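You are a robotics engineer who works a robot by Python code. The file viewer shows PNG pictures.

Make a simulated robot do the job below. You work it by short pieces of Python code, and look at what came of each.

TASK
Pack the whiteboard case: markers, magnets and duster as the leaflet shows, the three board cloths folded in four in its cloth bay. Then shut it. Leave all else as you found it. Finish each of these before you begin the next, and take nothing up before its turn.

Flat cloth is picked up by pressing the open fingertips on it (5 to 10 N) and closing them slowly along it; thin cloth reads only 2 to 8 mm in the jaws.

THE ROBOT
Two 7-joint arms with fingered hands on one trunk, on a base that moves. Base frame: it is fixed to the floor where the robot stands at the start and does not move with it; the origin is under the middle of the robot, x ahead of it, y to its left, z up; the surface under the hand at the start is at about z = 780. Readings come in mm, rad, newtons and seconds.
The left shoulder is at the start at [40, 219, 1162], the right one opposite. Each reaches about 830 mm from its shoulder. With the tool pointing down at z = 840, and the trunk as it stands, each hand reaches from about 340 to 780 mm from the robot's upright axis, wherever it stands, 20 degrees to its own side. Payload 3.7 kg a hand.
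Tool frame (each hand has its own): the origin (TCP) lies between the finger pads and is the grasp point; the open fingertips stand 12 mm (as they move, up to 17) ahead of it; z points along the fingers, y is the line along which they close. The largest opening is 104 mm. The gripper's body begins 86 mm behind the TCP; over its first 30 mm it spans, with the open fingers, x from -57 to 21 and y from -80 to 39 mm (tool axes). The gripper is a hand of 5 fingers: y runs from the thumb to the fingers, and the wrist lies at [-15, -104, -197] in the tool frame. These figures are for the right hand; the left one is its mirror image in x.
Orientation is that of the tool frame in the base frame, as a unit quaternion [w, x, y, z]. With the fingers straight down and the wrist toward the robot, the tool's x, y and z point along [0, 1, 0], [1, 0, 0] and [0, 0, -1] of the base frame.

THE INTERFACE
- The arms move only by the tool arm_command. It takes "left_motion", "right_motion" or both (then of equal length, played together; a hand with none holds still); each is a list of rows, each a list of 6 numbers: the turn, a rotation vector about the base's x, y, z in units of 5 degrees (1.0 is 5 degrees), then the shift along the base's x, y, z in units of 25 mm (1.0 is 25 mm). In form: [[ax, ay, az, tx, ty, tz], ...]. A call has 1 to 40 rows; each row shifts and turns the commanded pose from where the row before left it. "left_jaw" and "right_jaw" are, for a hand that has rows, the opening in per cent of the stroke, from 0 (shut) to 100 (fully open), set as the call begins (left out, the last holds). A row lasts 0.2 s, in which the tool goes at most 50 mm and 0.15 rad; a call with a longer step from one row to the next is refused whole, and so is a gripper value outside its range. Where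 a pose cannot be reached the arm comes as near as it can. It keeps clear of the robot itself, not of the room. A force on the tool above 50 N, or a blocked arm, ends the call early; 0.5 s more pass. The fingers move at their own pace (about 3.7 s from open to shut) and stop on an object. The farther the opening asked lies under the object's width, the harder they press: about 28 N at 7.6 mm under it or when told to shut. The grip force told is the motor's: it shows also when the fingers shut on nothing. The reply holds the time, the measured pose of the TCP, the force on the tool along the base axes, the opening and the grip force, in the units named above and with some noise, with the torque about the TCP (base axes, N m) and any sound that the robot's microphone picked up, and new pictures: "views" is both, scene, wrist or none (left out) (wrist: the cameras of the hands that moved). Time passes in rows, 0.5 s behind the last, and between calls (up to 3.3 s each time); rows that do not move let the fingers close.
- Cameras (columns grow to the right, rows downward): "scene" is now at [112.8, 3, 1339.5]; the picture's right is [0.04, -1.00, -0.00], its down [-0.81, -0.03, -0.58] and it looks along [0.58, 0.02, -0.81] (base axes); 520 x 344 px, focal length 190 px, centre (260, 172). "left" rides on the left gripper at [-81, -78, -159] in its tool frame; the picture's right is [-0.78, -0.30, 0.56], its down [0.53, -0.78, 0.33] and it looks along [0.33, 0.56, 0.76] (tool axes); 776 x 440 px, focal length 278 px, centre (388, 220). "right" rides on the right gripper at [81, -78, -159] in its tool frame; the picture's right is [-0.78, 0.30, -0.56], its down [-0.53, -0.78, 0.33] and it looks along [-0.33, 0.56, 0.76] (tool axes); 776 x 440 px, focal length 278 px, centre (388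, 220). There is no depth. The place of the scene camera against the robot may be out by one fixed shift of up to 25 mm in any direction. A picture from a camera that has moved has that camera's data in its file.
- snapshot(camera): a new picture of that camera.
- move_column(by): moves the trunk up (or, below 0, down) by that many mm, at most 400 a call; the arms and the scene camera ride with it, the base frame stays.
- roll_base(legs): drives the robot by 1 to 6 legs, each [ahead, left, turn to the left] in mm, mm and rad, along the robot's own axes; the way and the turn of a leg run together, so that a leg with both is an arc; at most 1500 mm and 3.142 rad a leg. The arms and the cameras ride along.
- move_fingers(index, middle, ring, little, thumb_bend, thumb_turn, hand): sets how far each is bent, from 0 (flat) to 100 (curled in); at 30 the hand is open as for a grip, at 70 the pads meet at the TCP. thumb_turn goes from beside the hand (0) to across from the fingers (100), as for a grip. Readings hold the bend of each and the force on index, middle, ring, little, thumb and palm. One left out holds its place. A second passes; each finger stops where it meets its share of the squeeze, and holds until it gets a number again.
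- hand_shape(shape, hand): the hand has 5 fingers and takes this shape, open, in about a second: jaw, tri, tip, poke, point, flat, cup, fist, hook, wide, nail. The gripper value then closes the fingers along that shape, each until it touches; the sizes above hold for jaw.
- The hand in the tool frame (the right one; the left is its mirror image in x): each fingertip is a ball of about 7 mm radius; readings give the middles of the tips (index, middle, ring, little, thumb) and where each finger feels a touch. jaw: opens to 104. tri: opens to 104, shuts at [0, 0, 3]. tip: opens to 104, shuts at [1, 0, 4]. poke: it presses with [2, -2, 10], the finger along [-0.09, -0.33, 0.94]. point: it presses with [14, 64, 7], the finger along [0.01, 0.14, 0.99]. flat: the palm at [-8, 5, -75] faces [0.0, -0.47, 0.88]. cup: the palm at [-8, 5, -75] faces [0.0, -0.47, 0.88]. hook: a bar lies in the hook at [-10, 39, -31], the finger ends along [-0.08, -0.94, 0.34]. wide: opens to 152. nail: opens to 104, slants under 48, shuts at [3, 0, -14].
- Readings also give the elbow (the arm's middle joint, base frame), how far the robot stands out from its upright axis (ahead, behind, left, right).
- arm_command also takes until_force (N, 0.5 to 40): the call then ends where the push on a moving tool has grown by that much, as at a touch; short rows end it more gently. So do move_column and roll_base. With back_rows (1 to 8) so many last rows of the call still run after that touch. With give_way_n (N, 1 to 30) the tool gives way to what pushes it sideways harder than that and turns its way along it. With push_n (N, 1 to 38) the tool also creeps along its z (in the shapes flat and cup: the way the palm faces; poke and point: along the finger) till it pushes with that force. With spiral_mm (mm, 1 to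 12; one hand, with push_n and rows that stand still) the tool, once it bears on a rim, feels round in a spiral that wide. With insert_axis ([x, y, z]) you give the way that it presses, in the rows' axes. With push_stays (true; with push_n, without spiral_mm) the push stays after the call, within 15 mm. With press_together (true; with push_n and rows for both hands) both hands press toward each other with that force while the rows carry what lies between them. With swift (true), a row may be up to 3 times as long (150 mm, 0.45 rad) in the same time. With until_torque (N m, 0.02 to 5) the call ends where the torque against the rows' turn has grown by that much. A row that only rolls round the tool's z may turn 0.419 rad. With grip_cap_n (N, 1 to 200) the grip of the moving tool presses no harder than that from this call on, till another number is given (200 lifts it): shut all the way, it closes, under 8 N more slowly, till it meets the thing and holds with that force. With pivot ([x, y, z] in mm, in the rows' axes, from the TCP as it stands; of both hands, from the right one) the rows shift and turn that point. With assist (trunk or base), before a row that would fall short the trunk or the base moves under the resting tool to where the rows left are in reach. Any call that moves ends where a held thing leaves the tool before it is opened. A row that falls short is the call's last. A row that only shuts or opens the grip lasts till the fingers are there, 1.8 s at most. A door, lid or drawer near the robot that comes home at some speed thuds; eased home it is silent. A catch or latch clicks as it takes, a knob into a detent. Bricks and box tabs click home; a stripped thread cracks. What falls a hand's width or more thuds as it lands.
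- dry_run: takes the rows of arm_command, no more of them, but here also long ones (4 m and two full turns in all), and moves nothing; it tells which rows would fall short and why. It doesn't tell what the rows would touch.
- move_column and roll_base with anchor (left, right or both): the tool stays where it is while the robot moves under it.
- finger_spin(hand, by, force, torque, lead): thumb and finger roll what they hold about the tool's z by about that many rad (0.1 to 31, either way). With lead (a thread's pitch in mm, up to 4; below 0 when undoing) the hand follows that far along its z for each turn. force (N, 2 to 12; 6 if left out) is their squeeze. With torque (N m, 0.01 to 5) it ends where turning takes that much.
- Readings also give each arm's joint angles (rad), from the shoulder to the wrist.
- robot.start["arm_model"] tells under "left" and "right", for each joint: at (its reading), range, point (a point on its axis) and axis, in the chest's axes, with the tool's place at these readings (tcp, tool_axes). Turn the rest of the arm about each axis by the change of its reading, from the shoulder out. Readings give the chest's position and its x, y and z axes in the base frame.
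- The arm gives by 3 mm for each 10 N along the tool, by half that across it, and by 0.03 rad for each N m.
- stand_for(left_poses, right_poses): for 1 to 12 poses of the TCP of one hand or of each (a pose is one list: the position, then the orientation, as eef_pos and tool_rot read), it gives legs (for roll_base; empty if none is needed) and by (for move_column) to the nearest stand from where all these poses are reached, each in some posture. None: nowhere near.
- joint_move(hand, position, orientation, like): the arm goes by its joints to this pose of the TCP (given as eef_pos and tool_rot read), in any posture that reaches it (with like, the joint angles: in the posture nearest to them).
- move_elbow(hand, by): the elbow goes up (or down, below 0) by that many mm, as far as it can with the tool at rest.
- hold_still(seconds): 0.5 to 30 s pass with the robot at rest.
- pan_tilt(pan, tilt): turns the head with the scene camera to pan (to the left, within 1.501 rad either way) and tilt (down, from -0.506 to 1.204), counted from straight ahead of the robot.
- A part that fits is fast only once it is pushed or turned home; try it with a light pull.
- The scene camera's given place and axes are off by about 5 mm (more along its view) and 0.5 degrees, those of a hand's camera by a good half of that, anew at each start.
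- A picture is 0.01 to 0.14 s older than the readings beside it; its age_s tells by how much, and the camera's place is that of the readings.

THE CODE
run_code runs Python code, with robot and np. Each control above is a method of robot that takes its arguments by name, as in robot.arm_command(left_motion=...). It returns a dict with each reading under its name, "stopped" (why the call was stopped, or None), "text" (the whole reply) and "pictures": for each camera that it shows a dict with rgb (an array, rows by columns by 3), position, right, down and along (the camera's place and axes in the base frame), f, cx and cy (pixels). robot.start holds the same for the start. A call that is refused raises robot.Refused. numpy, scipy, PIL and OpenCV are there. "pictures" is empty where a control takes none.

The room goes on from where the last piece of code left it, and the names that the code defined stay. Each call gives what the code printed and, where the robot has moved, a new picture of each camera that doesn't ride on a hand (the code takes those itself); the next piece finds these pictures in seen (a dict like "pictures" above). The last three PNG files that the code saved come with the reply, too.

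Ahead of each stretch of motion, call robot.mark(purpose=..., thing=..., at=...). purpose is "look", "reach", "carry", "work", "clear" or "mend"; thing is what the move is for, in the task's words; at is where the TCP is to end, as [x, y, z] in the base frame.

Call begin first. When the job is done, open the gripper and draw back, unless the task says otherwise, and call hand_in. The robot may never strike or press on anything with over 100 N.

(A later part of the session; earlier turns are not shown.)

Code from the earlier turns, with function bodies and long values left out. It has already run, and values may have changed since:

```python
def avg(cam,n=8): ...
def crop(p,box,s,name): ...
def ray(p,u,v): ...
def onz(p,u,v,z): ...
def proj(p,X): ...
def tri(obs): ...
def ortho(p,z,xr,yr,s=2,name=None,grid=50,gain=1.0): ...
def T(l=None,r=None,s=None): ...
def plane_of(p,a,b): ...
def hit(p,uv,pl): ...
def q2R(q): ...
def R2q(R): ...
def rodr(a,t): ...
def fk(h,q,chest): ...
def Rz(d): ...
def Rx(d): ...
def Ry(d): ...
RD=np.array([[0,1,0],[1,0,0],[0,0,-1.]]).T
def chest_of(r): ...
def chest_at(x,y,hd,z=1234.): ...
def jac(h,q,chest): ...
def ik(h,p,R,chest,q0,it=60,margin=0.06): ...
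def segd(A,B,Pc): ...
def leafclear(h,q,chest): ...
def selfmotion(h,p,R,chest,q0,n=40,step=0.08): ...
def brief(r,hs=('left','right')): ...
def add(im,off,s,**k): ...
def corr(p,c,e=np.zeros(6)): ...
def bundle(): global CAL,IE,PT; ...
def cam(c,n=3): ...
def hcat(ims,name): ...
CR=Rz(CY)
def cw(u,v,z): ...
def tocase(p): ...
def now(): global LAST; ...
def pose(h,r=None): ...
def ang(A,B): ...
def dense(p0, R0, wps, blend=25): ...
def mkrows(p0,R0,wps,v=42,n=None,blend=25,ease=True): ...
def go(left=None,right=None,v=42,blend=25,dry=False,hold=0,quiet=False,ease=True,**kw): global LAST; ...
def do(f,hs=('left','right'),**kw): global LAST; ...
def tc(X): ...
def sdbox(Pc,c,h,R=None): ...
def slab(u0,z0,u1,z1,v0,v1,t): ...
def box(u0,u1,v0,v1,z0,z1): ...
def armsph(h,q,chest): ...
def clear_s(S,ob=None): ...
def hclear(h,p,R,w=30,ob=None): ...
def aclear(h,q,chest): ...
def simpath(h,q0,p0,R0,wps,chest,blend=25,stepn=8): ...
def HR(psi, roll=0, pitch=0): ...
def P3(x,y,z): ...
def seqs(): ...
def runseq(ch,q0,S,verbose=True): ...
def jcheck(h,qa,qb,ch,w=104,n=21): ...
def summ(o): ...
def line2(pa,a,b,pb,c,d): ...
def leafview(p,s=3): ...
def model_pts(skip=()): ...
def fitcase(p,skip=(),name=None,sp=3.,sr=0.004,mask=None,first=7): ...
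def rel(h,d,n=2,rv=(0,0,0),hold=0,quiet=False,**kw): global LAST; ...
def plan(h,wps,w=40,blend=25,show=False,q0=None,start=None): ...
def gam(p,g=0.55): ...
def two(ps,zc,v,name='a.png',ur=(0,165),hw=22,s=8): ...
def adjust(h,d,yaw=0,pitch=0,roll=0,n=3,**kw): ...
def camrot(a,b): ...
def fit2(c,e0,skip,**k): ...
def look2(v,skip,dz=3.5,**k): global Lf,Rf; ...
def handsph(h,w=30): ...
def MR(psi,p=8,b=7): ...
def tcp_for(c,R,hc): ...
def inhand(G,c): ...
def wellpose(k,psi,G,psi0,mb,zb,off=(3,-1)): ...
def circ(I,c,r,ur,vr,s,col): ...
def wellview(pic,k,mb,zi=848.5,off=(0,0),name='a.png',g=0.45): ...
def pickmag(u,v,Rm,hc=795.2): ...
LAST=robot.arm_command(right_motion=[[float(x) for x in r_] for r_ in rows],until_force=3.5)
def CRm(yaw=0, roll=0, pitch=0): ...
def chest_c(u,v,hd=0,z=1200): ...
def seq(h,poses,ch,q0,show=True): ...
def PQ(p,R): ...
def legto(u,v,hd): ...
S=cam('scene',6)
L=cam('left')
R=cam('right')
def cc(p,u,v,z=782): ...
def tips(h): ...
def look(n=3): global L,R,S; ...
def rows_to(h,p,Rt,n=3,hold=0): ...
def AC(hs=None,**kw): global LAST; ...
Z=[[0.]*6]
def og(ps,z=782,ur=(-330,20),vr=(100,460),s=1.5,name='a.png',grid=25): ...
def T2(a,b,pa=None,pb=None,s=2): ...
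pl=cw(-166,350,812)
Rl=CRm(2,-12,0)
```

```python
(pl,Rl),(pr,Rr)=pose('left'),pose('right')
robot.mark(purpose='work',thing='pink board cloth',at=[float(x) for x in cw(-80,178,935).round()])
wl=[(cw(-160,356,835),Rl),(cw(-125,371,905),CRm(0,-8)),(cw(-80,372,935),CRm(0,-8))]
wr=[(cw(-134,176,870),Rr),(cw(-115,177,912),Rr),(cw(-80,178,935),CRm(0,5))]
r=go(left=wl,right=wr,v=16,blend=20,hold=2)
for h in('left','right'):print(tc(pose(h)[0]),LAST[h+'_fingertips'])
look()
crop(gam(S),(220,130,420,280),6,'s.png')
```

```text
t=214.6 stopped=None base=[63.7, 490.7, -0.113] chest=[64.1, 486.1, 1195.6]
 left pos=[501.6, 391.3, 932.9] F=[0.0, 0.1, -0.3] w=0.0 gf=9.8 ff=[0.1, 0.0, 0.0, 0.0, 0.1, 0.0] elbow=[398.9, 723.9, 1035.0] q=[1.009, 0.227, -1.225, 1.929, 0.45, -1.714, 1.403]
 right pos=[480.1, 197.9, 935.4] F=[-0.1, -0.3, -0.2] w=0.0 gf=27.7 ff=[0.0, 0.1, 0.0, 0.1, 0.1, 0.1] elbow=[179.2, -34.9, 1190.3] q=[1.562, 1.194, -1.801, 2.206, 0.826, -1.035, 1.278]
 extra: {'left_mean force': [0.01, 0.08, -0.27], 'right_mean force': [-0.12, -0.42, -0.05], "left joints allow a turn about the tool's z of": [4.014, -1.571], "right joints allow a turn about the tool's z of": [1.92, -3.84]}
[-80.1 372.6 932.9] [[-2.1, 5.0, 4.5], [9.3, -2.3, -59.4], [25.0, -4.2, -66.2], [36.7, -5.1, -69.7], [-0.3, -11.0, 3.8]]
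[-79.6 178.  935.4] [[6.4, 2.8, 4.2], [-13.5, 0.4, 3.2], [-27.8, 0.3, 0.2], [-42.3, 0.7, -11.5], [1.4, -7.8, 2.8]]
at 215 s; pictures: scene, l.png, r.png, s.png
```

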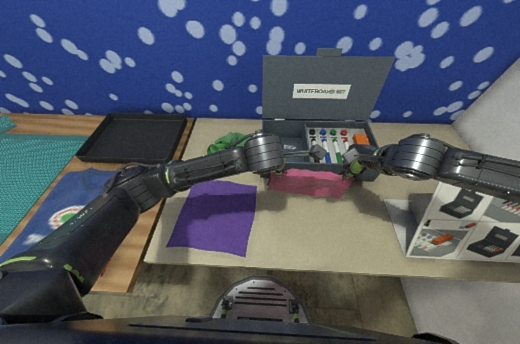

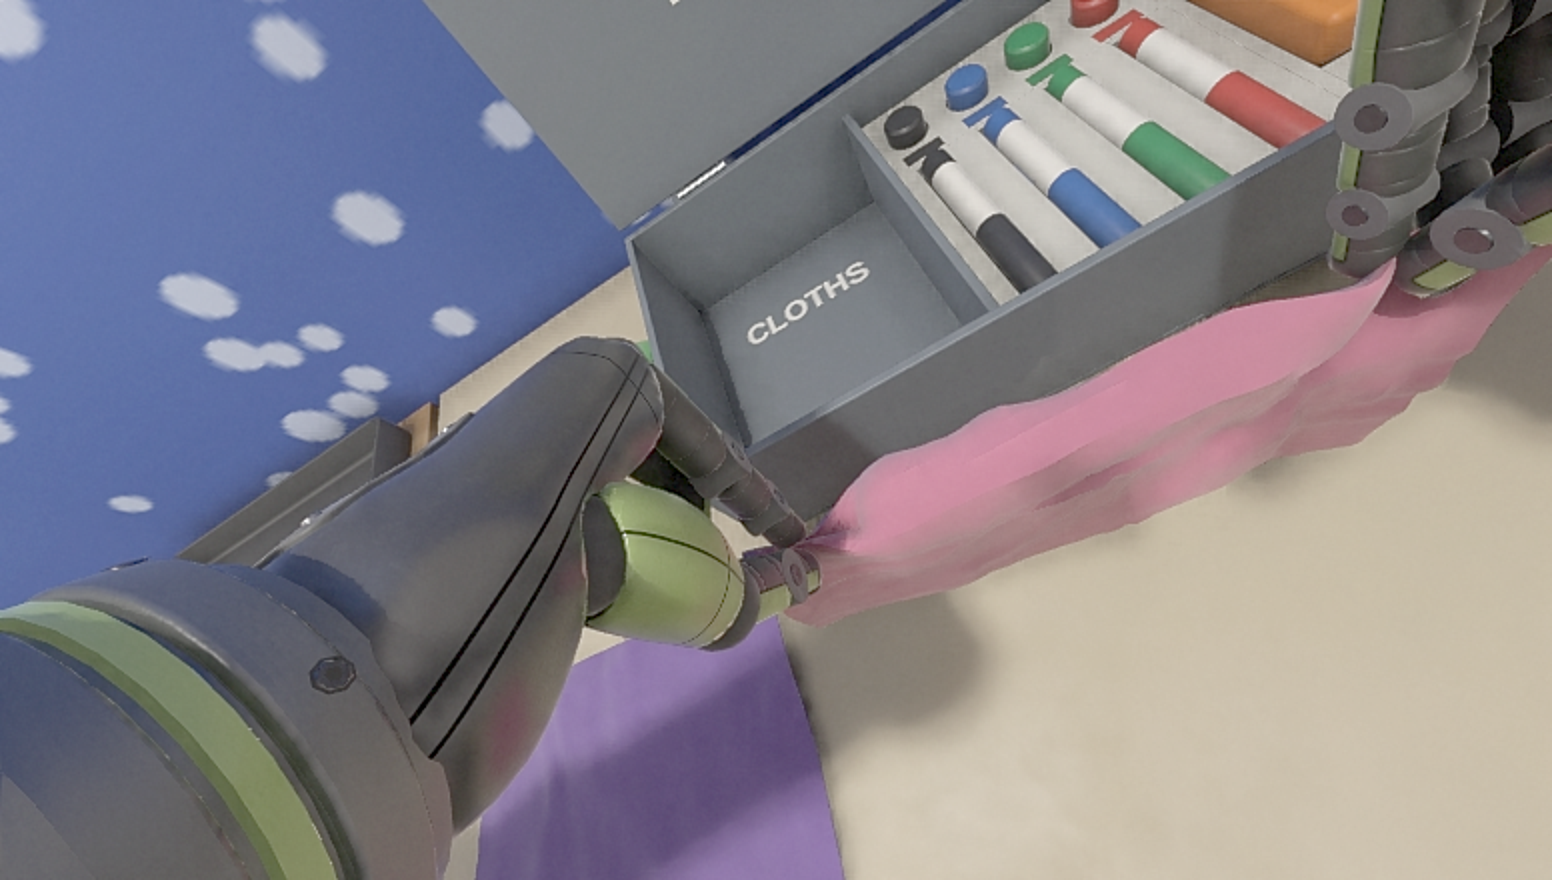

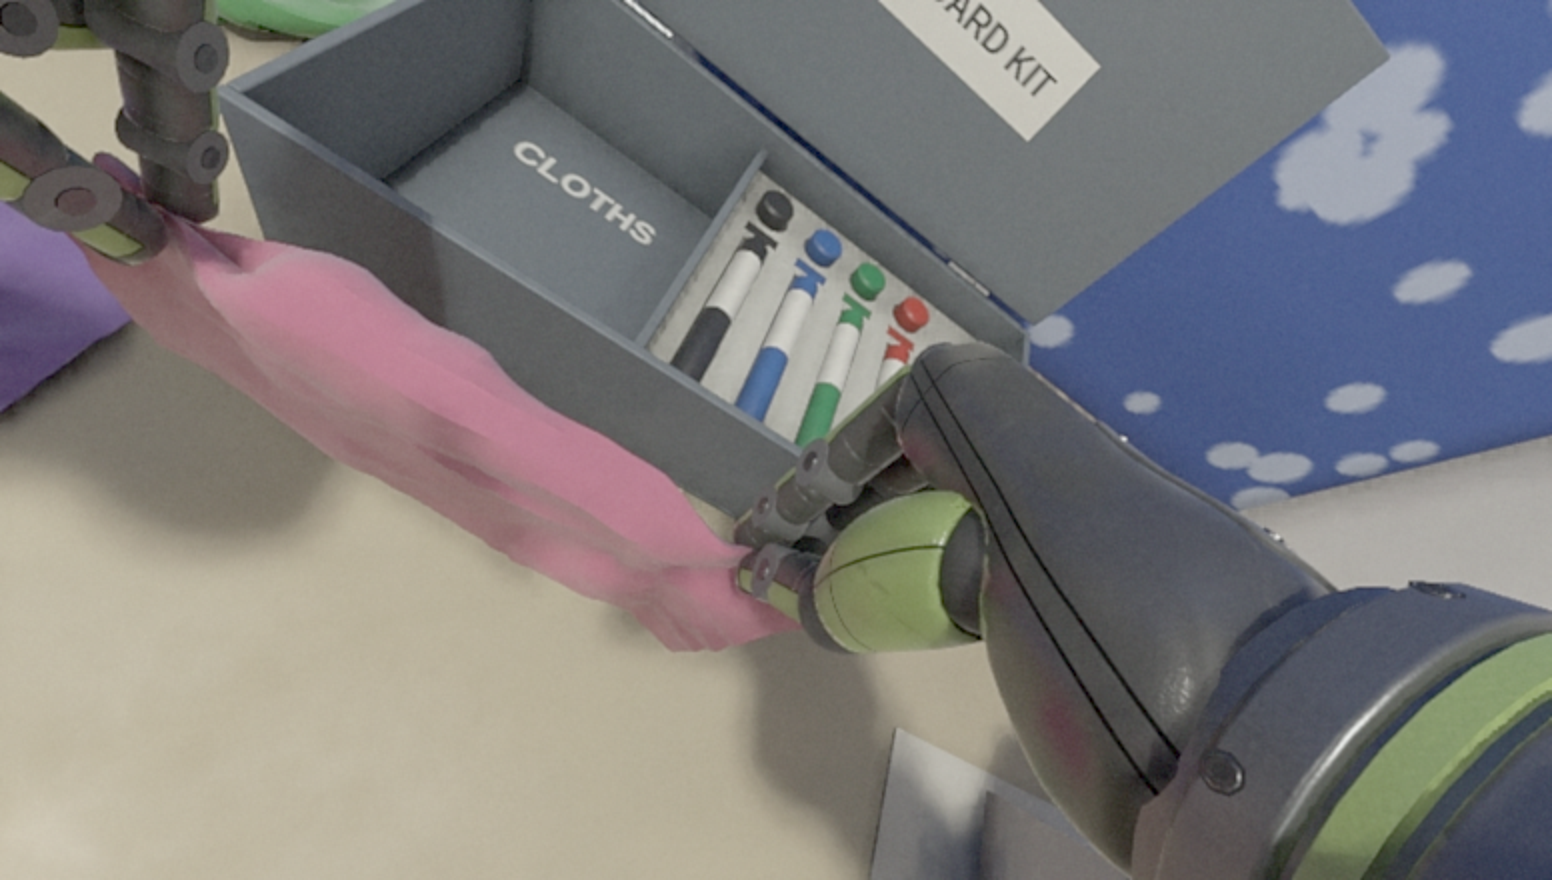

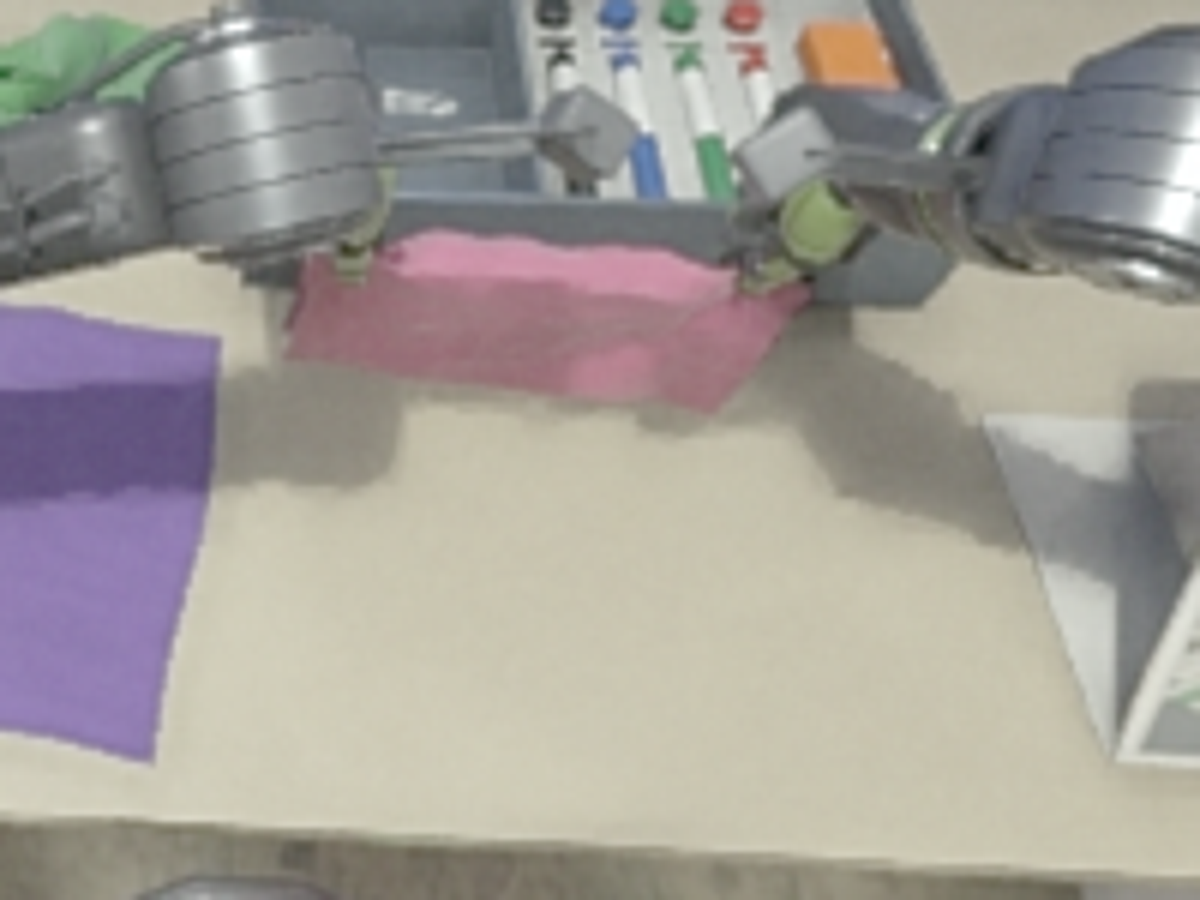

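```python
print(handsph('right',30).round(0).tolist())
def hs_tip(h,w=30):
    S=handsph('right',w)
    keep=[i for i in range(len(S)) if i not in (15,17) and i!=len(S)-3]
    S=S[keep];S=np.vstack([S,[-10,22,-45,9],[-9,-3,-52,8]])
    if h=='left':S[:,0]*=-1
    return S
def hh(pl,Rl,pr,Rr,w=30):
    A=hs_tip('left',w);B=hs_tip('right',w);a=A[:,:3]@Rl.T+pl;b=B[:,:3]@Rr.T+pr
    D=np.linalg.norm(a[:,None]-b[None],axis=2)-A[:,3][:,None]-B[:,3][None]
    i,j=np.unravel_index(D.argmin(),D.shape);return round(float(D.min()),1),int(i),int(j)
def hcl(h,p,R_,w=30):
    S=hs_tip(h,w);S[:,:3]=S[:,:3]@R_.T+p;return clear_s(S)
for yn,rn,yf,rf in[(90,0,90,0),(90,10,90,0),(75,0,90,0),(75,10,75,0),(90,10,75,0),(70,15,80,0),(60,10,70,0),(60,0,60,0)]:
    # right near, left far
    print(yn,rn,yf,rf,hh(cw(-100,275,793),CRm(-yf,-rf),cw(-185,275,793),CRm(yn,-rn)))
for ps,ro in[(15,15),(20,10),(10,20),(0,25),(30,5)]:
    print('side',ps,ro,hh(cw(-150,317,793),CRm(-ps,-ro),cw(-150,232,793),CRm(ps,ro)))
```

```text
[[-15.0, -77.0, -161.0, 36.0], [-15.0, -56.0, -133.0, 35.0], [0.0, -25.0, -112.0, 23.0], [-35.0, -25.0, -112.0, 23.0], [3.0, 3.0, -92.0, 21.0], [-17.0, 3.0, -92.0, 21.0], [-37.0, 3.0, -92.0, 21.0], [8.0, 26.0, -73.0, 15.0], [-17.0, 26.0, -73.0, 15.0], [-43.0, 24.0, -75.0, 15.0], [3.0, -38.0, -72.0, 20.0], [0.0, -38.0, -38.0, 13.0], [0.0, -26.0, -14.0, 10.0], [0.0, -22.0, 3.0, 7.0], [9.0, 32.0, -33.0, 10.0], [-9.0, 42.0, -31.0, 10.0], [8.0, 27.0, -11.0, 8.0], [-8.0, 33.0, -11.0, 8.0], [8.0, 22.0, 4.0, 7.0], [-8.0, 22.0, 4.0, 7.0], [-26.0, 22.0, -30.0, 11.0], [-40.0, 20.0, -40.0, 11.0], [-26.0, 0.0, -40.0, 11.0], [-38.0, 0.0, -48.0, 11.0], [90.0, -84.0, -168.0, 26.0], [50.0, -80.0, -160.0, 13.0], [8.0, 29.0, -22.0, 9.0], [-8.0, 38.0, -21.0, 9.0], [0.0, -32.0, -26.0, 12.0], [0.0, -24.0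, -6.0, 9.0]]
90 0 90 0 (3.4, 4, 6)
90 10 90 0 (20.0, 4, 6)
75 0 90 0 (3.6, 4, 6)
75 10 75 0 (8.9, 10, 9)
90 10 75 0 (10.5, 10, 9)
70 15 80 0 (17.6, 10, 9)
60 10 70 0 (8.7, 10, 9)
60 0 60 0 (0.2, 10, 9)
side 15 15 (-7.5, 22, 22)
side 20 10 (-21.3, 22, 22)
side 10 20 (8.8, 22, 22)
side 0 25 (11.9, 22, 22)
side 30 5 (-12.9, 22, 22)
at 215 s; pictures: none, as the robot has not moved
```

```python
ch=chest_of(LAST)
def RowR(yaw,lean): # lean>0: top toward the robot (-u)
    return CR@Ry(-lean)@Rz(yaw)@RD
for near in('right','left'):
    print('near',near)
    for h,sg in(('left',-1),('right',1)):
        un=-190 if h==near else -105; ln=10 if h==near else 0
        p0,R0_=pose(h);vv=tc(p0)[1]
        P=[(p0,R0_),(cw(-205,vv,810),R0_),(cw(un,275-sg*60,880),RowR(sg*50,ln/2)),(cw(un,275,793),RowR(sg*88,ln)),(cw(un,275,930),RowR(sg*88,ln)),(cw(un+40,380,1015),RowR(sg*88,ln))]
        q=seq(h,P,ch,LAST[h+'_joint angles'])
        ch2=chest_c(-400,400,0,1195);pp_=fk(h,q,ch2)[:2]
        P=[pp_,(cw(un+255,390,1015),RowR(sg*88,ln)),(cw(un+255,390,900),RowR(sg*88,ln)),(cw(un+255,295,818),RowR(sg*88,ln))]
        seq(h,P,ch2,q);print('    ',hcl(h,*P[-1]))
```

```text
near right
   left [-205.  373.  810.] fail 0 lim 0.29 j6 [0.72, 0.27, -1.54, 2.08, 0.07, -1.7, 1.65] el [ 242.  285. -233.] wr [ 216.   -4. -192.] (253.0, 'lwall', 15) (152.6, 'front', 15)
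   left [-105.  335.  880.] fail 0 lim 0.31 j6 [1.15, 0.31, -1.49, 1.81, 0.78, -1.09, 0.7] el [ 320.  296. -122.] wr [ 365.    6. -118.] (207.8, 'lwall', 17) (63.5, 'front', 21)
   left [-105.  275.  793.] fail 0 lim 0.48 j2 [1.11, 0.08, -1.6, 1.27, 1.4, -0.77, -0.43] el [ 322.  226. -140.] wr [ 432.  -39. -204.] (83.8, 'front', 17) (46.2, 'front', 9)
   left [-105.  275.  930.] fail 0 lim 0.48 j2 [1.34, 0.13, -1.5, 1.49, 1.48, -0.96, -0.24] el [346. 242. -70.] wr [432. -39. -67.] (83.8, 'front', 17) (100.5, 'front', 19)
   left [ -65.  380. 1015.] fail 0 lim 0.53 j2 [1.45, 0.39, -1.36, 1.56, 1.71, -1.14, -0.42] el [336. 322. -30.] wr [472.  66.  18.] (212.1, 'front', 17) (137.6, 'front', 19)
   left [ 150.  390. 1015.] fail 0 lim 0.68 j2 [1.46, 0.28, -1.31, 1.11, 1.81, -1.25, -0.77] el [346. 290. -26.] wr [561.  95.  17.] (115.6, 'lid', 17) (59.4, 'lid', 9)
   left [150. 390. 900.] fail 0 lim 0.67 j2 [1.28, 0.26, -1.36, 1.05, 1.75, -1.1, -0.9] el [337. 284. -84.] wr [561.  95. -98.] (80.9, 'lid', 17) (14.2, 'lwall', 13)
   left [150. 295. 818.] fail 0 lim 0.30 j2 [1.18, -0.1, -1.38, 0.58, 1.74, -0.99, -1.07] el [ 329.  167. -114.] wr [ 561.   -0. -180.] (34.9, 'lid', 17) (-7.2, 'div', 15)
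     (3.2, 'div', 14)
   right [-205.  178.  810.] fail 0 lim 0.14 j4 [1.14, 1.28, -2.0, 2.38, 0.08, -1.0, 1.7] el [ 132. -517.  -52.] wr [ 215. -272. -190.] (125.8, 'leaf', 15) (120.5, 'leaf', 6)
   right [-190.  215.  880.] fail 0 lim 0.12 j4 [1.58, 1.35, -2.13, 2.37, 0.77, -0.55, 0.47] el [ 123. -525.   -9.] wr [ 262. -293. -123.] (131.0, 'leaf', 19) (145.9, 'front', 21)
   right [-190.  275.  793.] fail 0 lim 0.13 j3 [1.61, 0.88, -2.43, 2.08, 0.92, -0.19, -0.05] el [ 250. -455.   -6.] wr [ 312. -248. -205.] (99.5, 'leaf', 13) (144.9, 'front', 9)
   right [-190.  275.  930.] fail 0 lim 0.01 j3 [2.14, 0.96, -2.54, 2.31, 1.66, -0.34, -0.52] el [ 207. -472.   90.] wr [ 312. -248.  -68.] (99.5, 'leaf', 13) (174.2, 'front', 21)
   right [-150.  380. 1015.] fail 0 lim 0.03 j3 [2.19, 0.62, -2.24, 2.16, 1.89, -0.42, -0.32] el [ 261. -390.  147.] wr [ 352. -143.   17.] (152.9, 'leaf', 19) (187.8, 'front', 19)
   right [  65.  390. 1015.] fail 0 lim 0.32 j3 [1.98, 0.51, -2.06, 1.77, 2.09, -0.59, -0.61] el [ 303. -358.  105.] wr [ 442. -115.   16.] (185.3, 'tab', 19) (125.4, 'lwall', 18)
   right [ 65. 390. 900.] fail 0 lim 0.37 j3 [1.78, 0.44, -2.2, 1.72, 1.95, -0.37, -0.61] el [ 327. -339.   51.] wr [ 442. -115.  -99.] (143.3, 'leaf', 7) (12.5, 'lwall', 18)
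   right [ 65. 295. 818.] fail 0 lim 0.37 j3 [1.53, 0.68, -2.12, 1.65, 1.99, -0.4, -1.01] el [ 293. -406.  -20.] wr [ 442. -210. -181.] (57.4, 'leaf', 7) (-5.5, 'div', 11)
     (-5.5, 'div', 11)
near left
   left [-205.  373.  810.] fail 0 lim 0.29 j6 [0.72, 0.27, -1.54, 2.08, 0.07, -1.7, 1.65] el [ 242.  285. -233.] wr [ 216.   -4. -192.] (253.0, 'lwall', 15) (152.6, 'front', 15)
   left [-190.  335.  880.] fail 0 lim 0.31 j6 [1.09, 0.3, -1.59, 2.12, 0.49, -1.29, 0.95] el [ 310.  295. -143.] wr [ 263.    7. -123.] (273.3, 'front', 15) (145.9, 'front', 21)
   left [-190.  275.  793.] fail 0 lim 0.40 j4 [1.17, 0.14, -1.84, 1.71, 0.77, -0.72, 0.29] el [ 328.  244. -126.] wr [ 313.  -38. -206.] (180.8, 'front', 17) (144.9, 'front', 9)
   left [-190.  275.  930.] fail 0 lim 0.54 j2 [1.44, 0.16, -1.68, 1.92, 1.05, -0.9, 0.31] el [351. 251. -42.] wr [312. -38. -69.] (180.8, 'front', 17) (174.2, 'front', 21)
   left [-150.  380. 1015.] fail 0 lim 0.46 j4 [1.61, 0.52, -1.56, 2.05, 1.44, -0.92, -0.0] el [323. 359.  13.] wr [353.  67.  16.] (276.9, 'front', 17) (187.8, 'front', 19)
   left [  65.  390. 1015.] fail 0 lim 0.46 j4 [1.57, 0.53, -1.53, 1.74, 1.66, -0.95, -0.4] el [321. 362.   3.] wr [442.  95.  16.] (200.6, 'lid', 17) (127.0, 'lwall', 13)
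   left [ 65. 390. 900.] fail 0 lim 0.77 j4 [1.38, 0.51, -1.64, 1.69, 1.49, -0.76, -0.44] el [318. 357. -54.] wr [442.  95. -99.] (171.5, 'lid', 17) (14.1, 'lwall', 13)
   left [ 65. 295. 818.] fail 0 lim 0.60 j2 [1.24, 0.2, -1.71, 1.39, 1.35, -0.65, -0.38] el [ 335.  262. -103.] wr [ 442.   -0. -181.] (93.1, 'lwall', 17) (-7.2, 'div', 15)
     (3.2, 'div', 14)
   right [-205.  178.  810.] fail 0 lim 0.14 j4 [1.14, 1.28, -2.0, 2.38, 0.08, -1.0, 1.7] el [ 132. -517.  -52.] wr [ 215. -272. -190.] (125.8, 'leaf', 15) (120.5, 'leaf', 6)
   right [-105.  215.  880.] fail 0 lim 0.14 j4 [1.76, 1.09, -2.23, 2.03, 1.31, -0.45, 0.17] el [ 198. -492.   19.] wr [ 364. -293. -117.] (82.6, 'leaf', 19) (63.5, 'front', 21)
   right [-105.  275.  793.] fail 0 lim 0.31 j3 [1.38, 0.81, -1.99, 1.64, 2.05, -0.59, -1.1] el [ 264. -435.  -51.] wr [ 431. -249. -204.] (54.8, 'leaf', 12) (46.2, 'front', 9)
   right [-105.  275.  930.] fail 0 lim 0.57 j3 [1.69, 0.91, -1.96, 1.84, 2.07, -0.79, -0.89] el [ 245. -458.   19.] wr [ 431. -249.  -67.] (54.8, 'leaf', 12) (100.5, 'front', 19)
   right [ -65.  380. 1015.] fail 0 lim 0.61 j3 [1.82, 0.59, -1.86, 1.66, 2.16, -0.86, -0.69] el [ 304. -380.   62.] wr [ 471. -143.   18.] (108.2, 'leaf', 13) (137.6, 'front', 19)
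   right [ 150.  390. 1015.] fail 0 lim 0.60 j5 [1.71, 0.34, -1.78, 1.15, 2.26, -1.04, -0.92] el [ 340. -306.   40.] wr [ 561. -115.   17.] (83.0, 'tab', 19) (59.4, 'lid', 9)
   right [150. 390. 900.] fail 0 lim 0.60 j5 [1.51, 0.31, -1.82, 1.08, 2.21, -0.89, -1.03] el [ 344. -298.  -23.] wr [ 561. -115.  -98.] (49.6, 'lid', 19) (13.6, 'lwall', 18)
   right [150. 295. 818.] fail 0 lim 0.62 j5 [1.34, 0.45, -1.79, 1.0, 2.24, -0.91, -1.31] el [ 322. -340.  -71.] wr [ 561. -210. -180.] (39.9, 'leaf', 7) (-5.5, 'div', 11)
     (-5.5, 'div', 11)
at 215 s; pictures: none, as the robot has not moved
```

```python
path=[(-72,908,0),(-96,889,2),(-148,840,5),(-195,804,8)]
wl=[(cw(u-1,372,z+1),CRm(0,-8,p)) for u,z,p in path];wr=[(cw(u,178,z),CRm(0,5,p)) for u,z,p in path]
ex=[(cw(-222,372,812),CRm(-5,-8,6))],[(cw(-222,178,812),CRm(5,5,6))]
plan('left',wl+ex[0]);plan('right',wr+ex[1])
t=go(left=wl+ex[0],right=wr+ex[1],v=18,blend=20,dry=True)
```

```text
left fail 0 arm (238.1, 'lwall', 16) hand (51.1, 'front', 17) @4/23 lim 0.30 j6 jump 0.04 min|q6| 1.64 q [0.7, 0.29, -1.64, 2.14, -0.08, -1.68, 1.64] elbow [329. 751. 958.]
right fail 0 arm (113.4, 'leaf', 15) hand (49.4, 'front', 17) @4/23 lim 0.10 j4 jump 0.06 min|q6| 0.95 q [1.03, 1.35, -2.02, 2.42, -0.2, -0.95, 1.76] elbow [ 114.  -47. 1143.]
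14 rows: every row is in reach
left fingertips at the last pose, as now bent (base frame): [[365.0, 403.0, 808.0], [356.0, 425.0, 868.0], [357.0, 442.0, 873.0], [358.0, 455.0, 875.0], [350.0, 407.0, 807.0]]
right fingertips at the last pose, as now bent (base frame): [[342.0, 221.0, 809.0], [338.0, 202.0, 808.0], [337.0, 186.0, 810.0], [337.0, 170.0, 821.0], [332.0, 216.0, 809.0]]
at 215 s; pictures: scene
```

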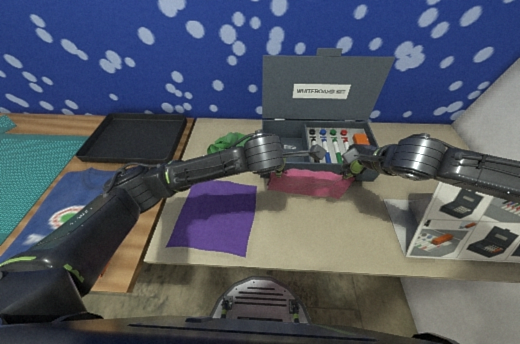

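```python
robot.mark(purpose='work',thing='pink board cloth',at=[float(x) for x in wr[-1][0].round()])
r=go(left=wl,right=wr,v=16,blend=20)
for h in('left','right'):print(tc(pose(h)[0]))
look()
og([L,R,S],785,s=1.45)
```

```text
t=218.6 stopped=None base=[63.7, 490.7, -0.113] chest=[62.5, 486.2, 1194.9]
 left pos=[386.1, 403.9, 805.0] F=[0.2, 0.4, -0.2] w=0.0 gf=10.0 ff=[0.0, 0.0, 0.0, 0.0, 0.0, 0.0] elbow=[330.0, 743.9, 956.3] q=[0.693, 0.269, -1.614, 2.063, -0.113, -1.691, 1.681]
 right pos=[364.5, 211.7, 804.1] F=[-0.5, -0.1, 0.1] w=0.0 gf=28.1 ff=[0.0, 0.0, 0.1, 0.0, 0.0, 0.1] elbow=[134.1, -40.0, 1130.0] q=[1.016, 1.271, -1.977, 2.36, -0.195, -1.028, 1.845]
 extra: {"left joints allow a turn about the tool's z of": [6.283, -0.524], "right joints allow a turn about the tool's z of": [1.571, -1.047]}
[-196.3  372.1  805. ]
[-196.   178.7  804.1]
at 219 s; pictures: scene, l.png, r.png, a.png
```

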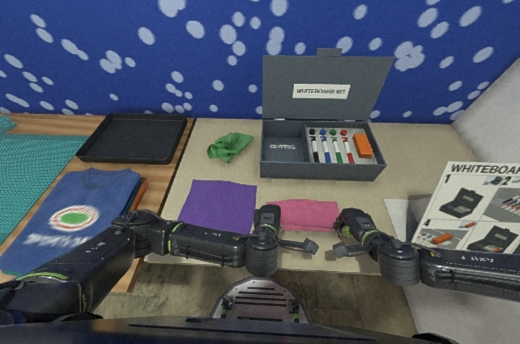

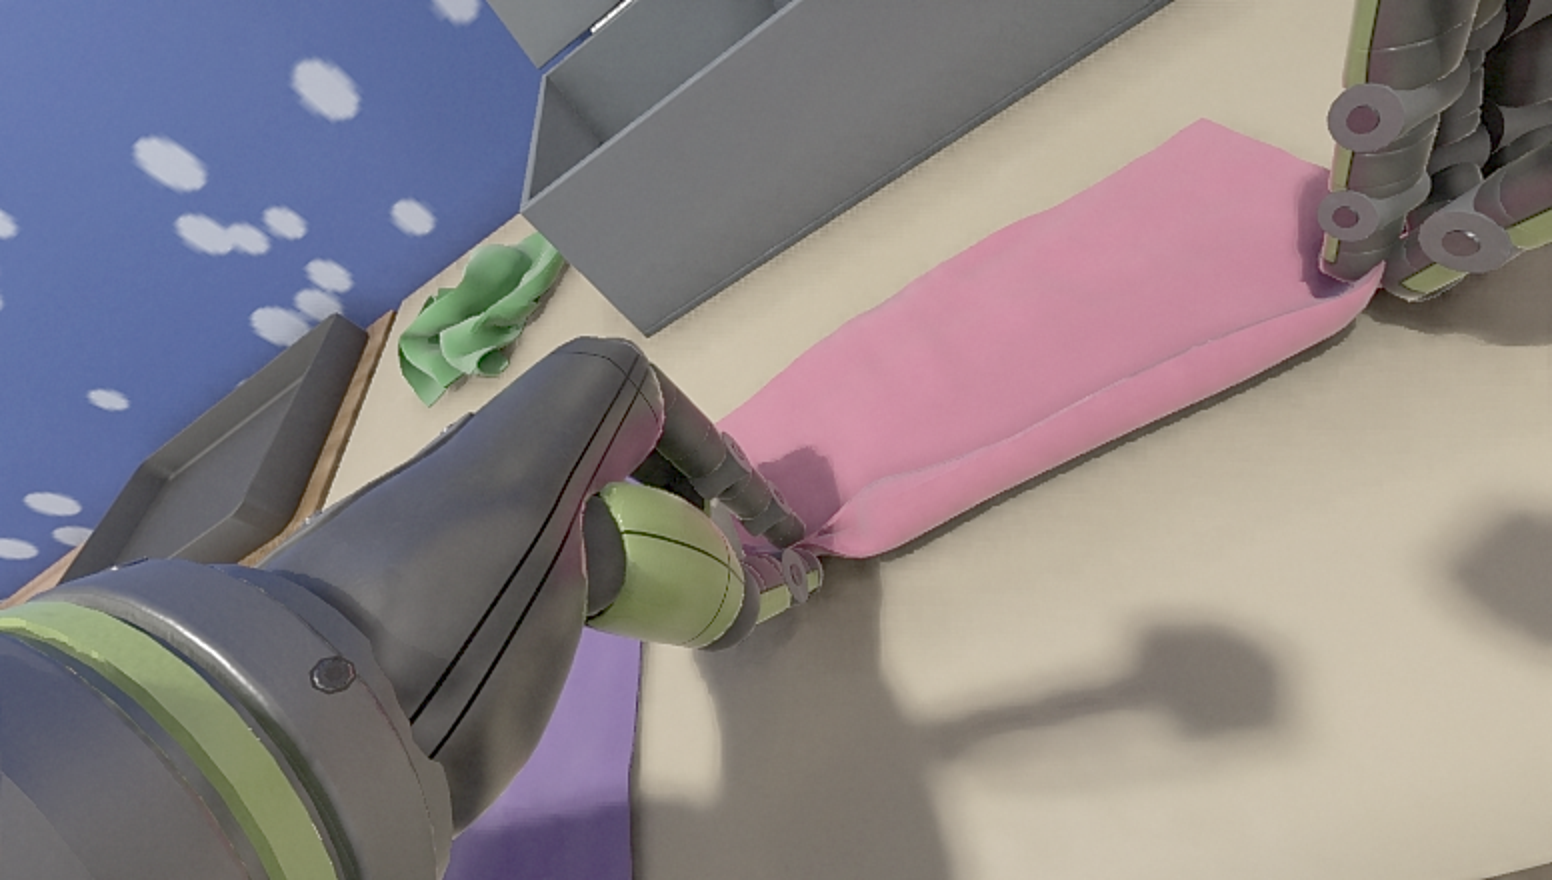

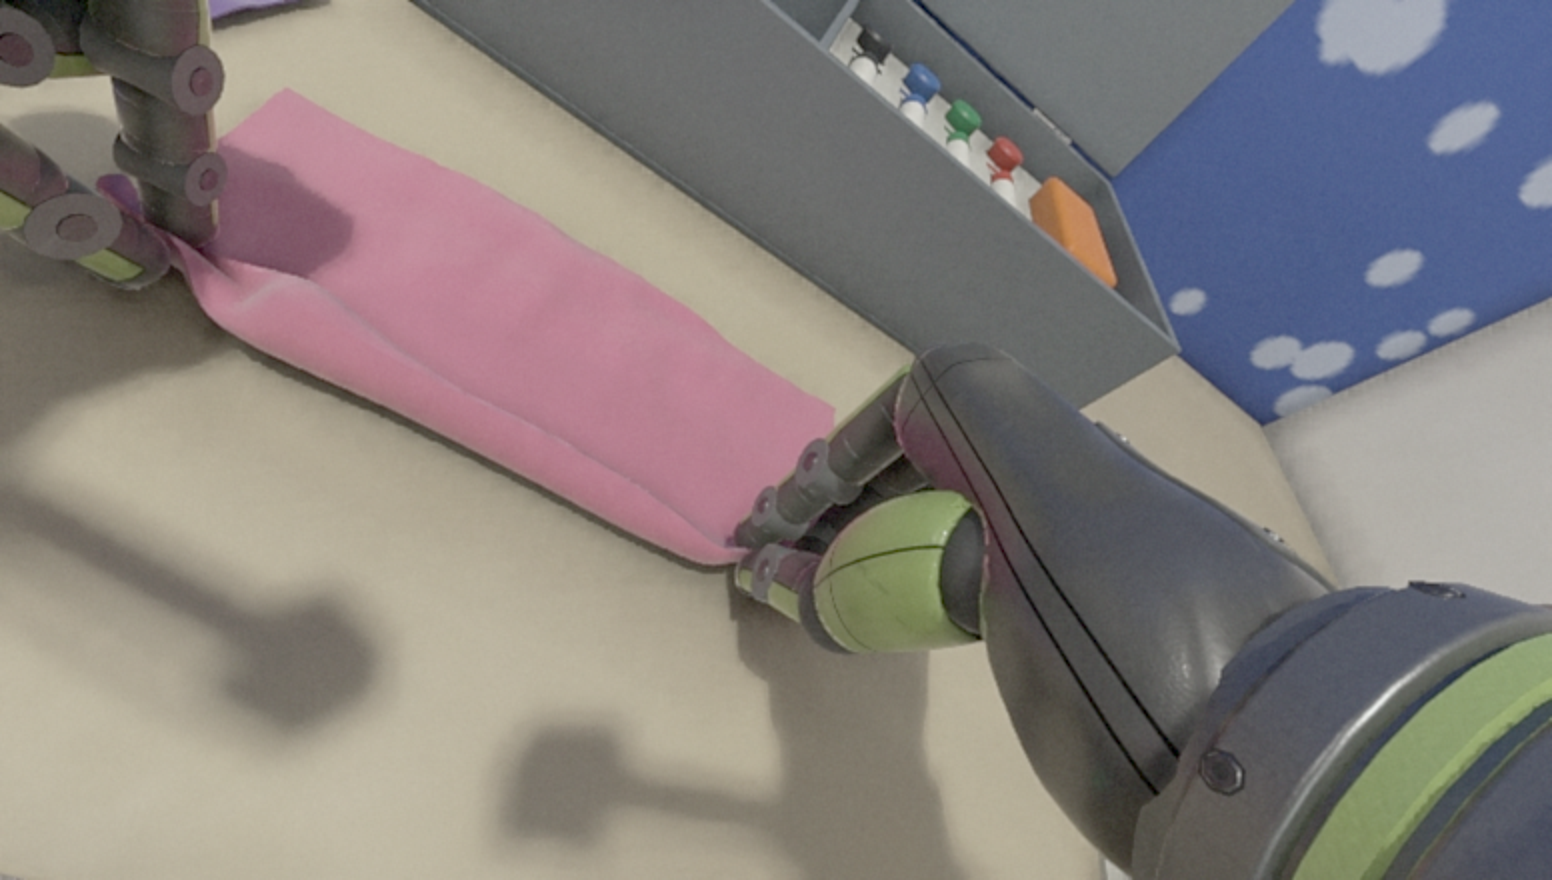

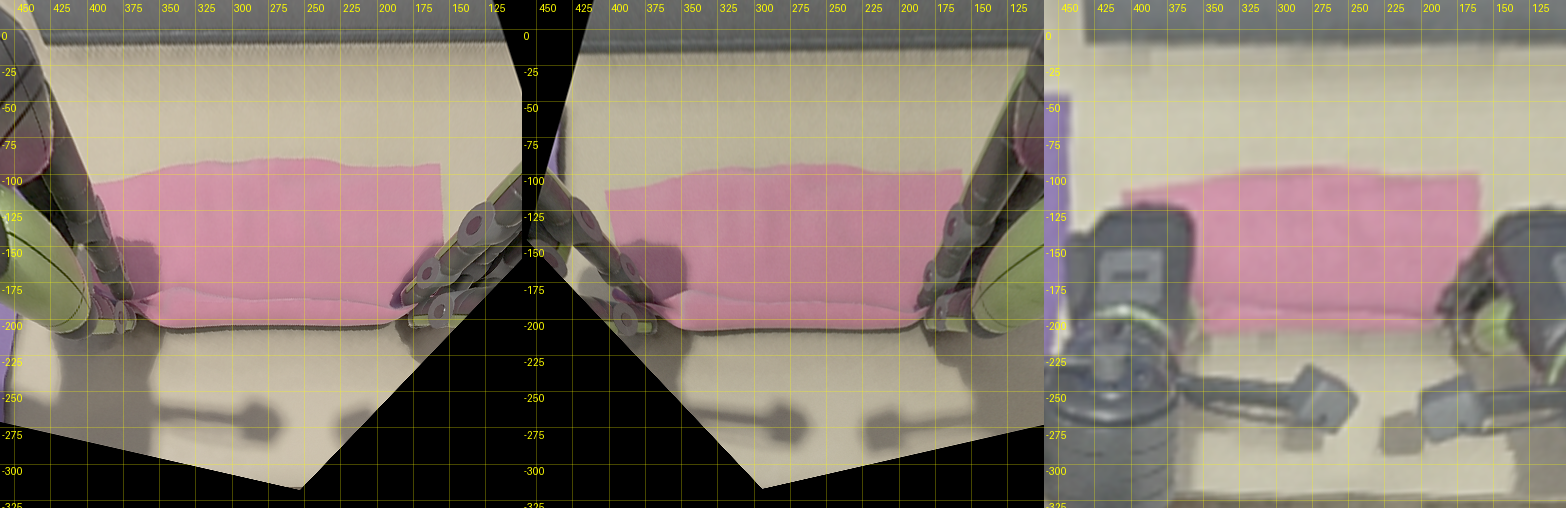

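```python
(pl,Rl),(pr,Rr)=pose('left'),pose('right')
wl=[(cw(-218,372,812),CRm(-4,-8,6)),(cw(-215,365,850),CRm(-25,-8,2)),(cw(-200,345,870),RowR(-55,6))]
wr=[(cw(-218,178,812),CRm(4,5,6)),(cw(-205,180,850),CRm(20,4,2)),(cw(-135,185,875),RowR(55,0))]
plan('left',wl);plan('right',wr)
robot.mark(purpose='clear',thing='pink board cloth',at=[float(x) for x in wr[-1][0].round()])
def go2(left=None,right=None,pre=0,v=42,blend=25,hold=0,ease=True,dry=False,**kw):
    W={h:w for h,w in(('left',left),('right',right)) if w is not None}
    n=max(len(mkrows(*pose(h),w,v=v,blend=blend,ease=ease)) for h,w in W.items())
    M={h+'_motion':Z*pre+mkrows(*pose(h),w,n=n,blend=blend,ease=ease)+Z*hold for h,w in W.items()}
    if dry: print(n,robot.dry_run(**M)['text']);return
    return AC(**M,**kw)
go2(wl,wr,v=30,blend=12,dry=True)
r=go2(wl,wr,pre=1,v=30,blend=12,left_jaw=28,right_jaw=28)
look()
og([L,R,S],785,s=1.45)
```

```text
left fail 0 arm (273.9, 'front', 17) hand (146.0, 'front', 15) @0/35 lim 0.31 j4 jump 0.03 min|q6| 1.21 q [1.1, 0.35, -1.64, 2.15, 0.48, -1.21, 0.91] elbow [ 404.  761. 1058.]
right fail 0 arm (50.8, 'leaf', 19) hand (87.0, 'front', 21) @33/34 lim 0.10 j4 jump 0.08 min|q6| 0.51 q [1.62, 1.26, -2.08, 2.07, 1.49, -0.53, -0.2] elbow [ 157.  -43. 1191.]
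13 every row is in reach
left fingertips at the last pose, as now bent (base frame): [[381.0, 373.0, 866.0], [381.0, 384.0, 929.0], [393.0, 394.0, 937.0], [403.0, 401.0, 942.0], [375.0, 387.0, 865.0]]
right fingertips at the last pose, as now bent (base frame): [[423.0, 217.0, 871.0], [436.0, 202.0, 872.0], [447.0, 192.0, 875.0], [459.0, 182.0, 887.0], [421.0, 205.0, 872.0]]
t=222.6 stopped=None base=[63.7, 490.7, -0.113] chest=[63.6, 486.3, 1193.9]
 left pos=[380.0, 377.7, 869.9] F=[0.1, 0.6, -0.3] w=29.7 gf=0.0 ff=[0.0, 0.0, 0.0, 0.0, 0.0, 0.1] elbow=[406.9, 762.0, 1058.8] q=[1.117, 0.353, -1.656, 2.162, 0.471, -1.22, 0.929]
 right pos=[426.4, 210.6, 875.0] F=[-0.6, -0.3, -0.2] w=28.3 gf=0.0 ff=[0.1, 0.0, 0.0, 0.0, 0.0, 0.1] elbow=[153.8, -42.0, 1191.9] q=[1.644, 1.272, -2.098, 2.084, 1.47, -0.515, -0.187]
 extra: {"left joints allow a turn about the tool's z of": [3.84, -1.92], "right joints allow a turn about the tool's z of": [0.0, -3.142]}
at 223 s; pictures: scene, l.png, r.png, a.png
```

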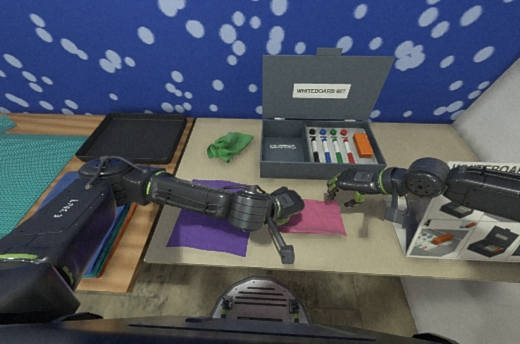

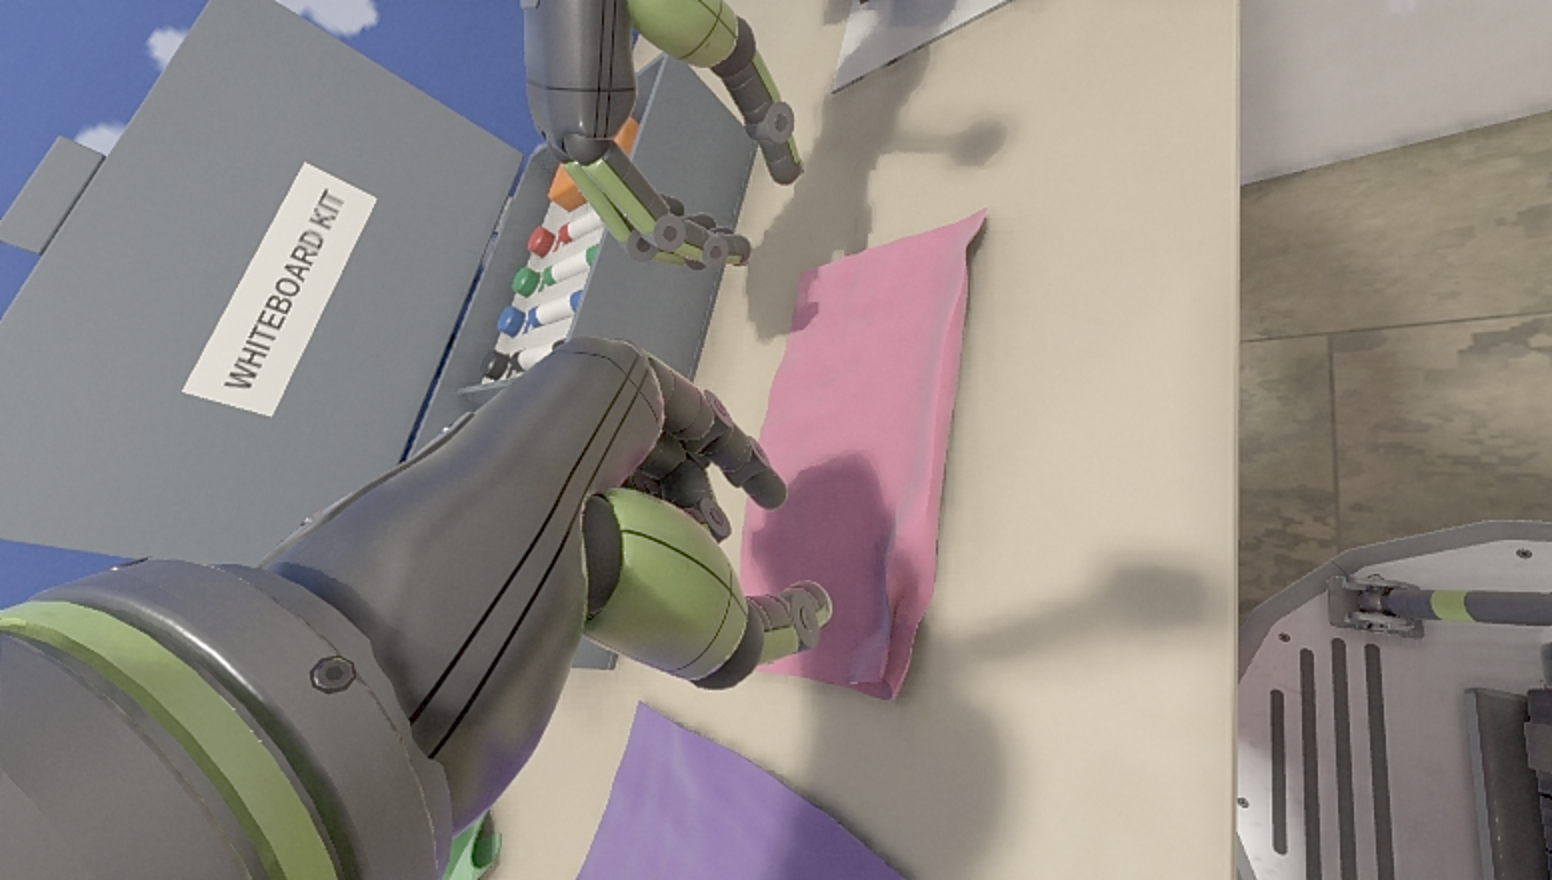

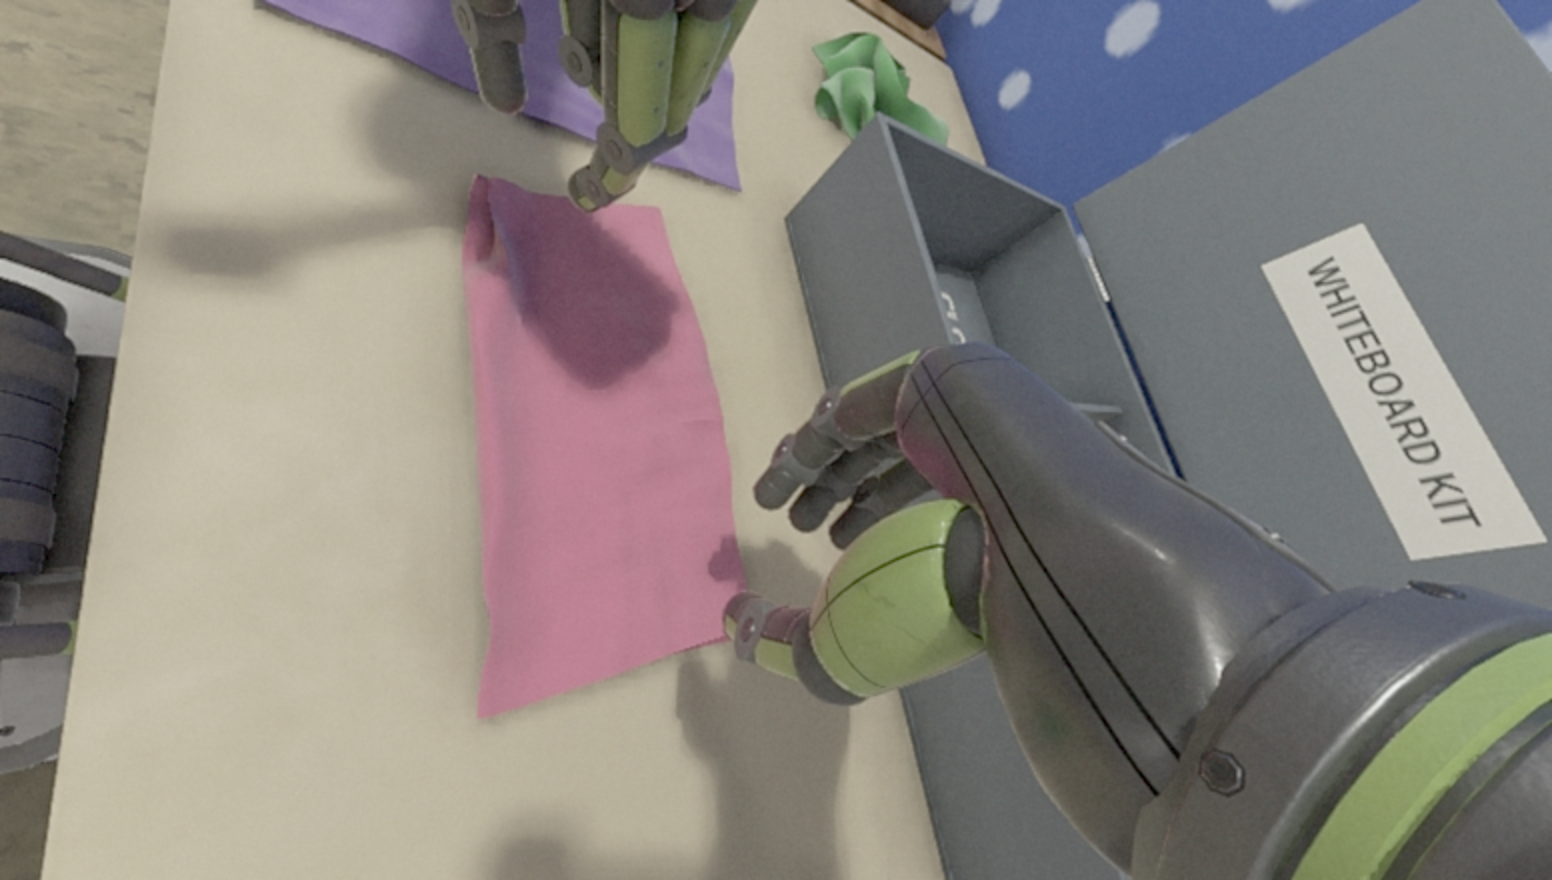

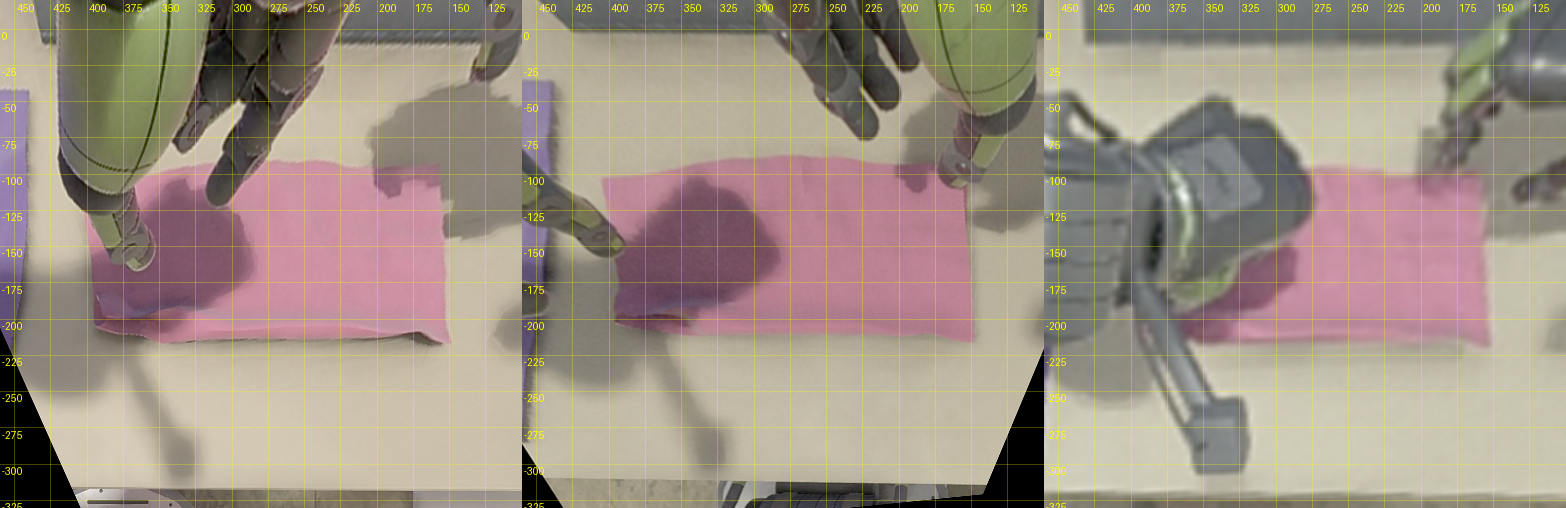

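```python
pl,pr=cw(-194,275,812),cw(-111,278,812)
Rl,Rr=RowR(-88,12),RowR(88,0)
wl=[(cw(-198,285,845),RowR(-82,12)),(pl,Rl)];wr=[(cw(-108,265,850),RowR(84,0)),(pr,Rr)]
plan('left',wl);plan('right',wr);print(hh(pl,Rl,pr,Rr))
go2(wl,wr,v=30,dry=True)
```

```text
left fail 0 arm (201.9, 'front', 17) hand (151.5, 'front', 21) @20/21 lim 0.36 j4 jump 0.04 min|q6| 0.76 q [1.22, 0.14, -1.85, 1.78, 0.73, -0.76, 0.36] elbow [ 422.  692. 1081.]
right fail 0 arm (50.5, 'leaf', 19) hand (52.9, 'front', 9) @21/22 lim 0.44 j4 jump 0.05 min|q6| 0.51 q [1.4, 0.84, -1.95, 1.71, 1.98, -0.62, -1.01] elbow [ 271.   18. 1148.]
(18.9, 9, 10)
9 every row is in reach
left fingertips at the last pose, as now bent (base frame): [[377.0, 285.0, 808.0], [376.0, 311.0, 860.0], [391.0, 313.0, 872.0], [401.0, 314.0, 880.0], [380.0, 330.0, 809.0]]
right fingertips at the last pose, as now bent (base frame): [[457.0, 323.0, 808.0], [474.0, 321.0, 808.0], [490.0, 318.0, 812.0], [506.0, 318.0, 824.0], [456.0, 278.0, 809.0]]
at 223 s; pictures: scene
```

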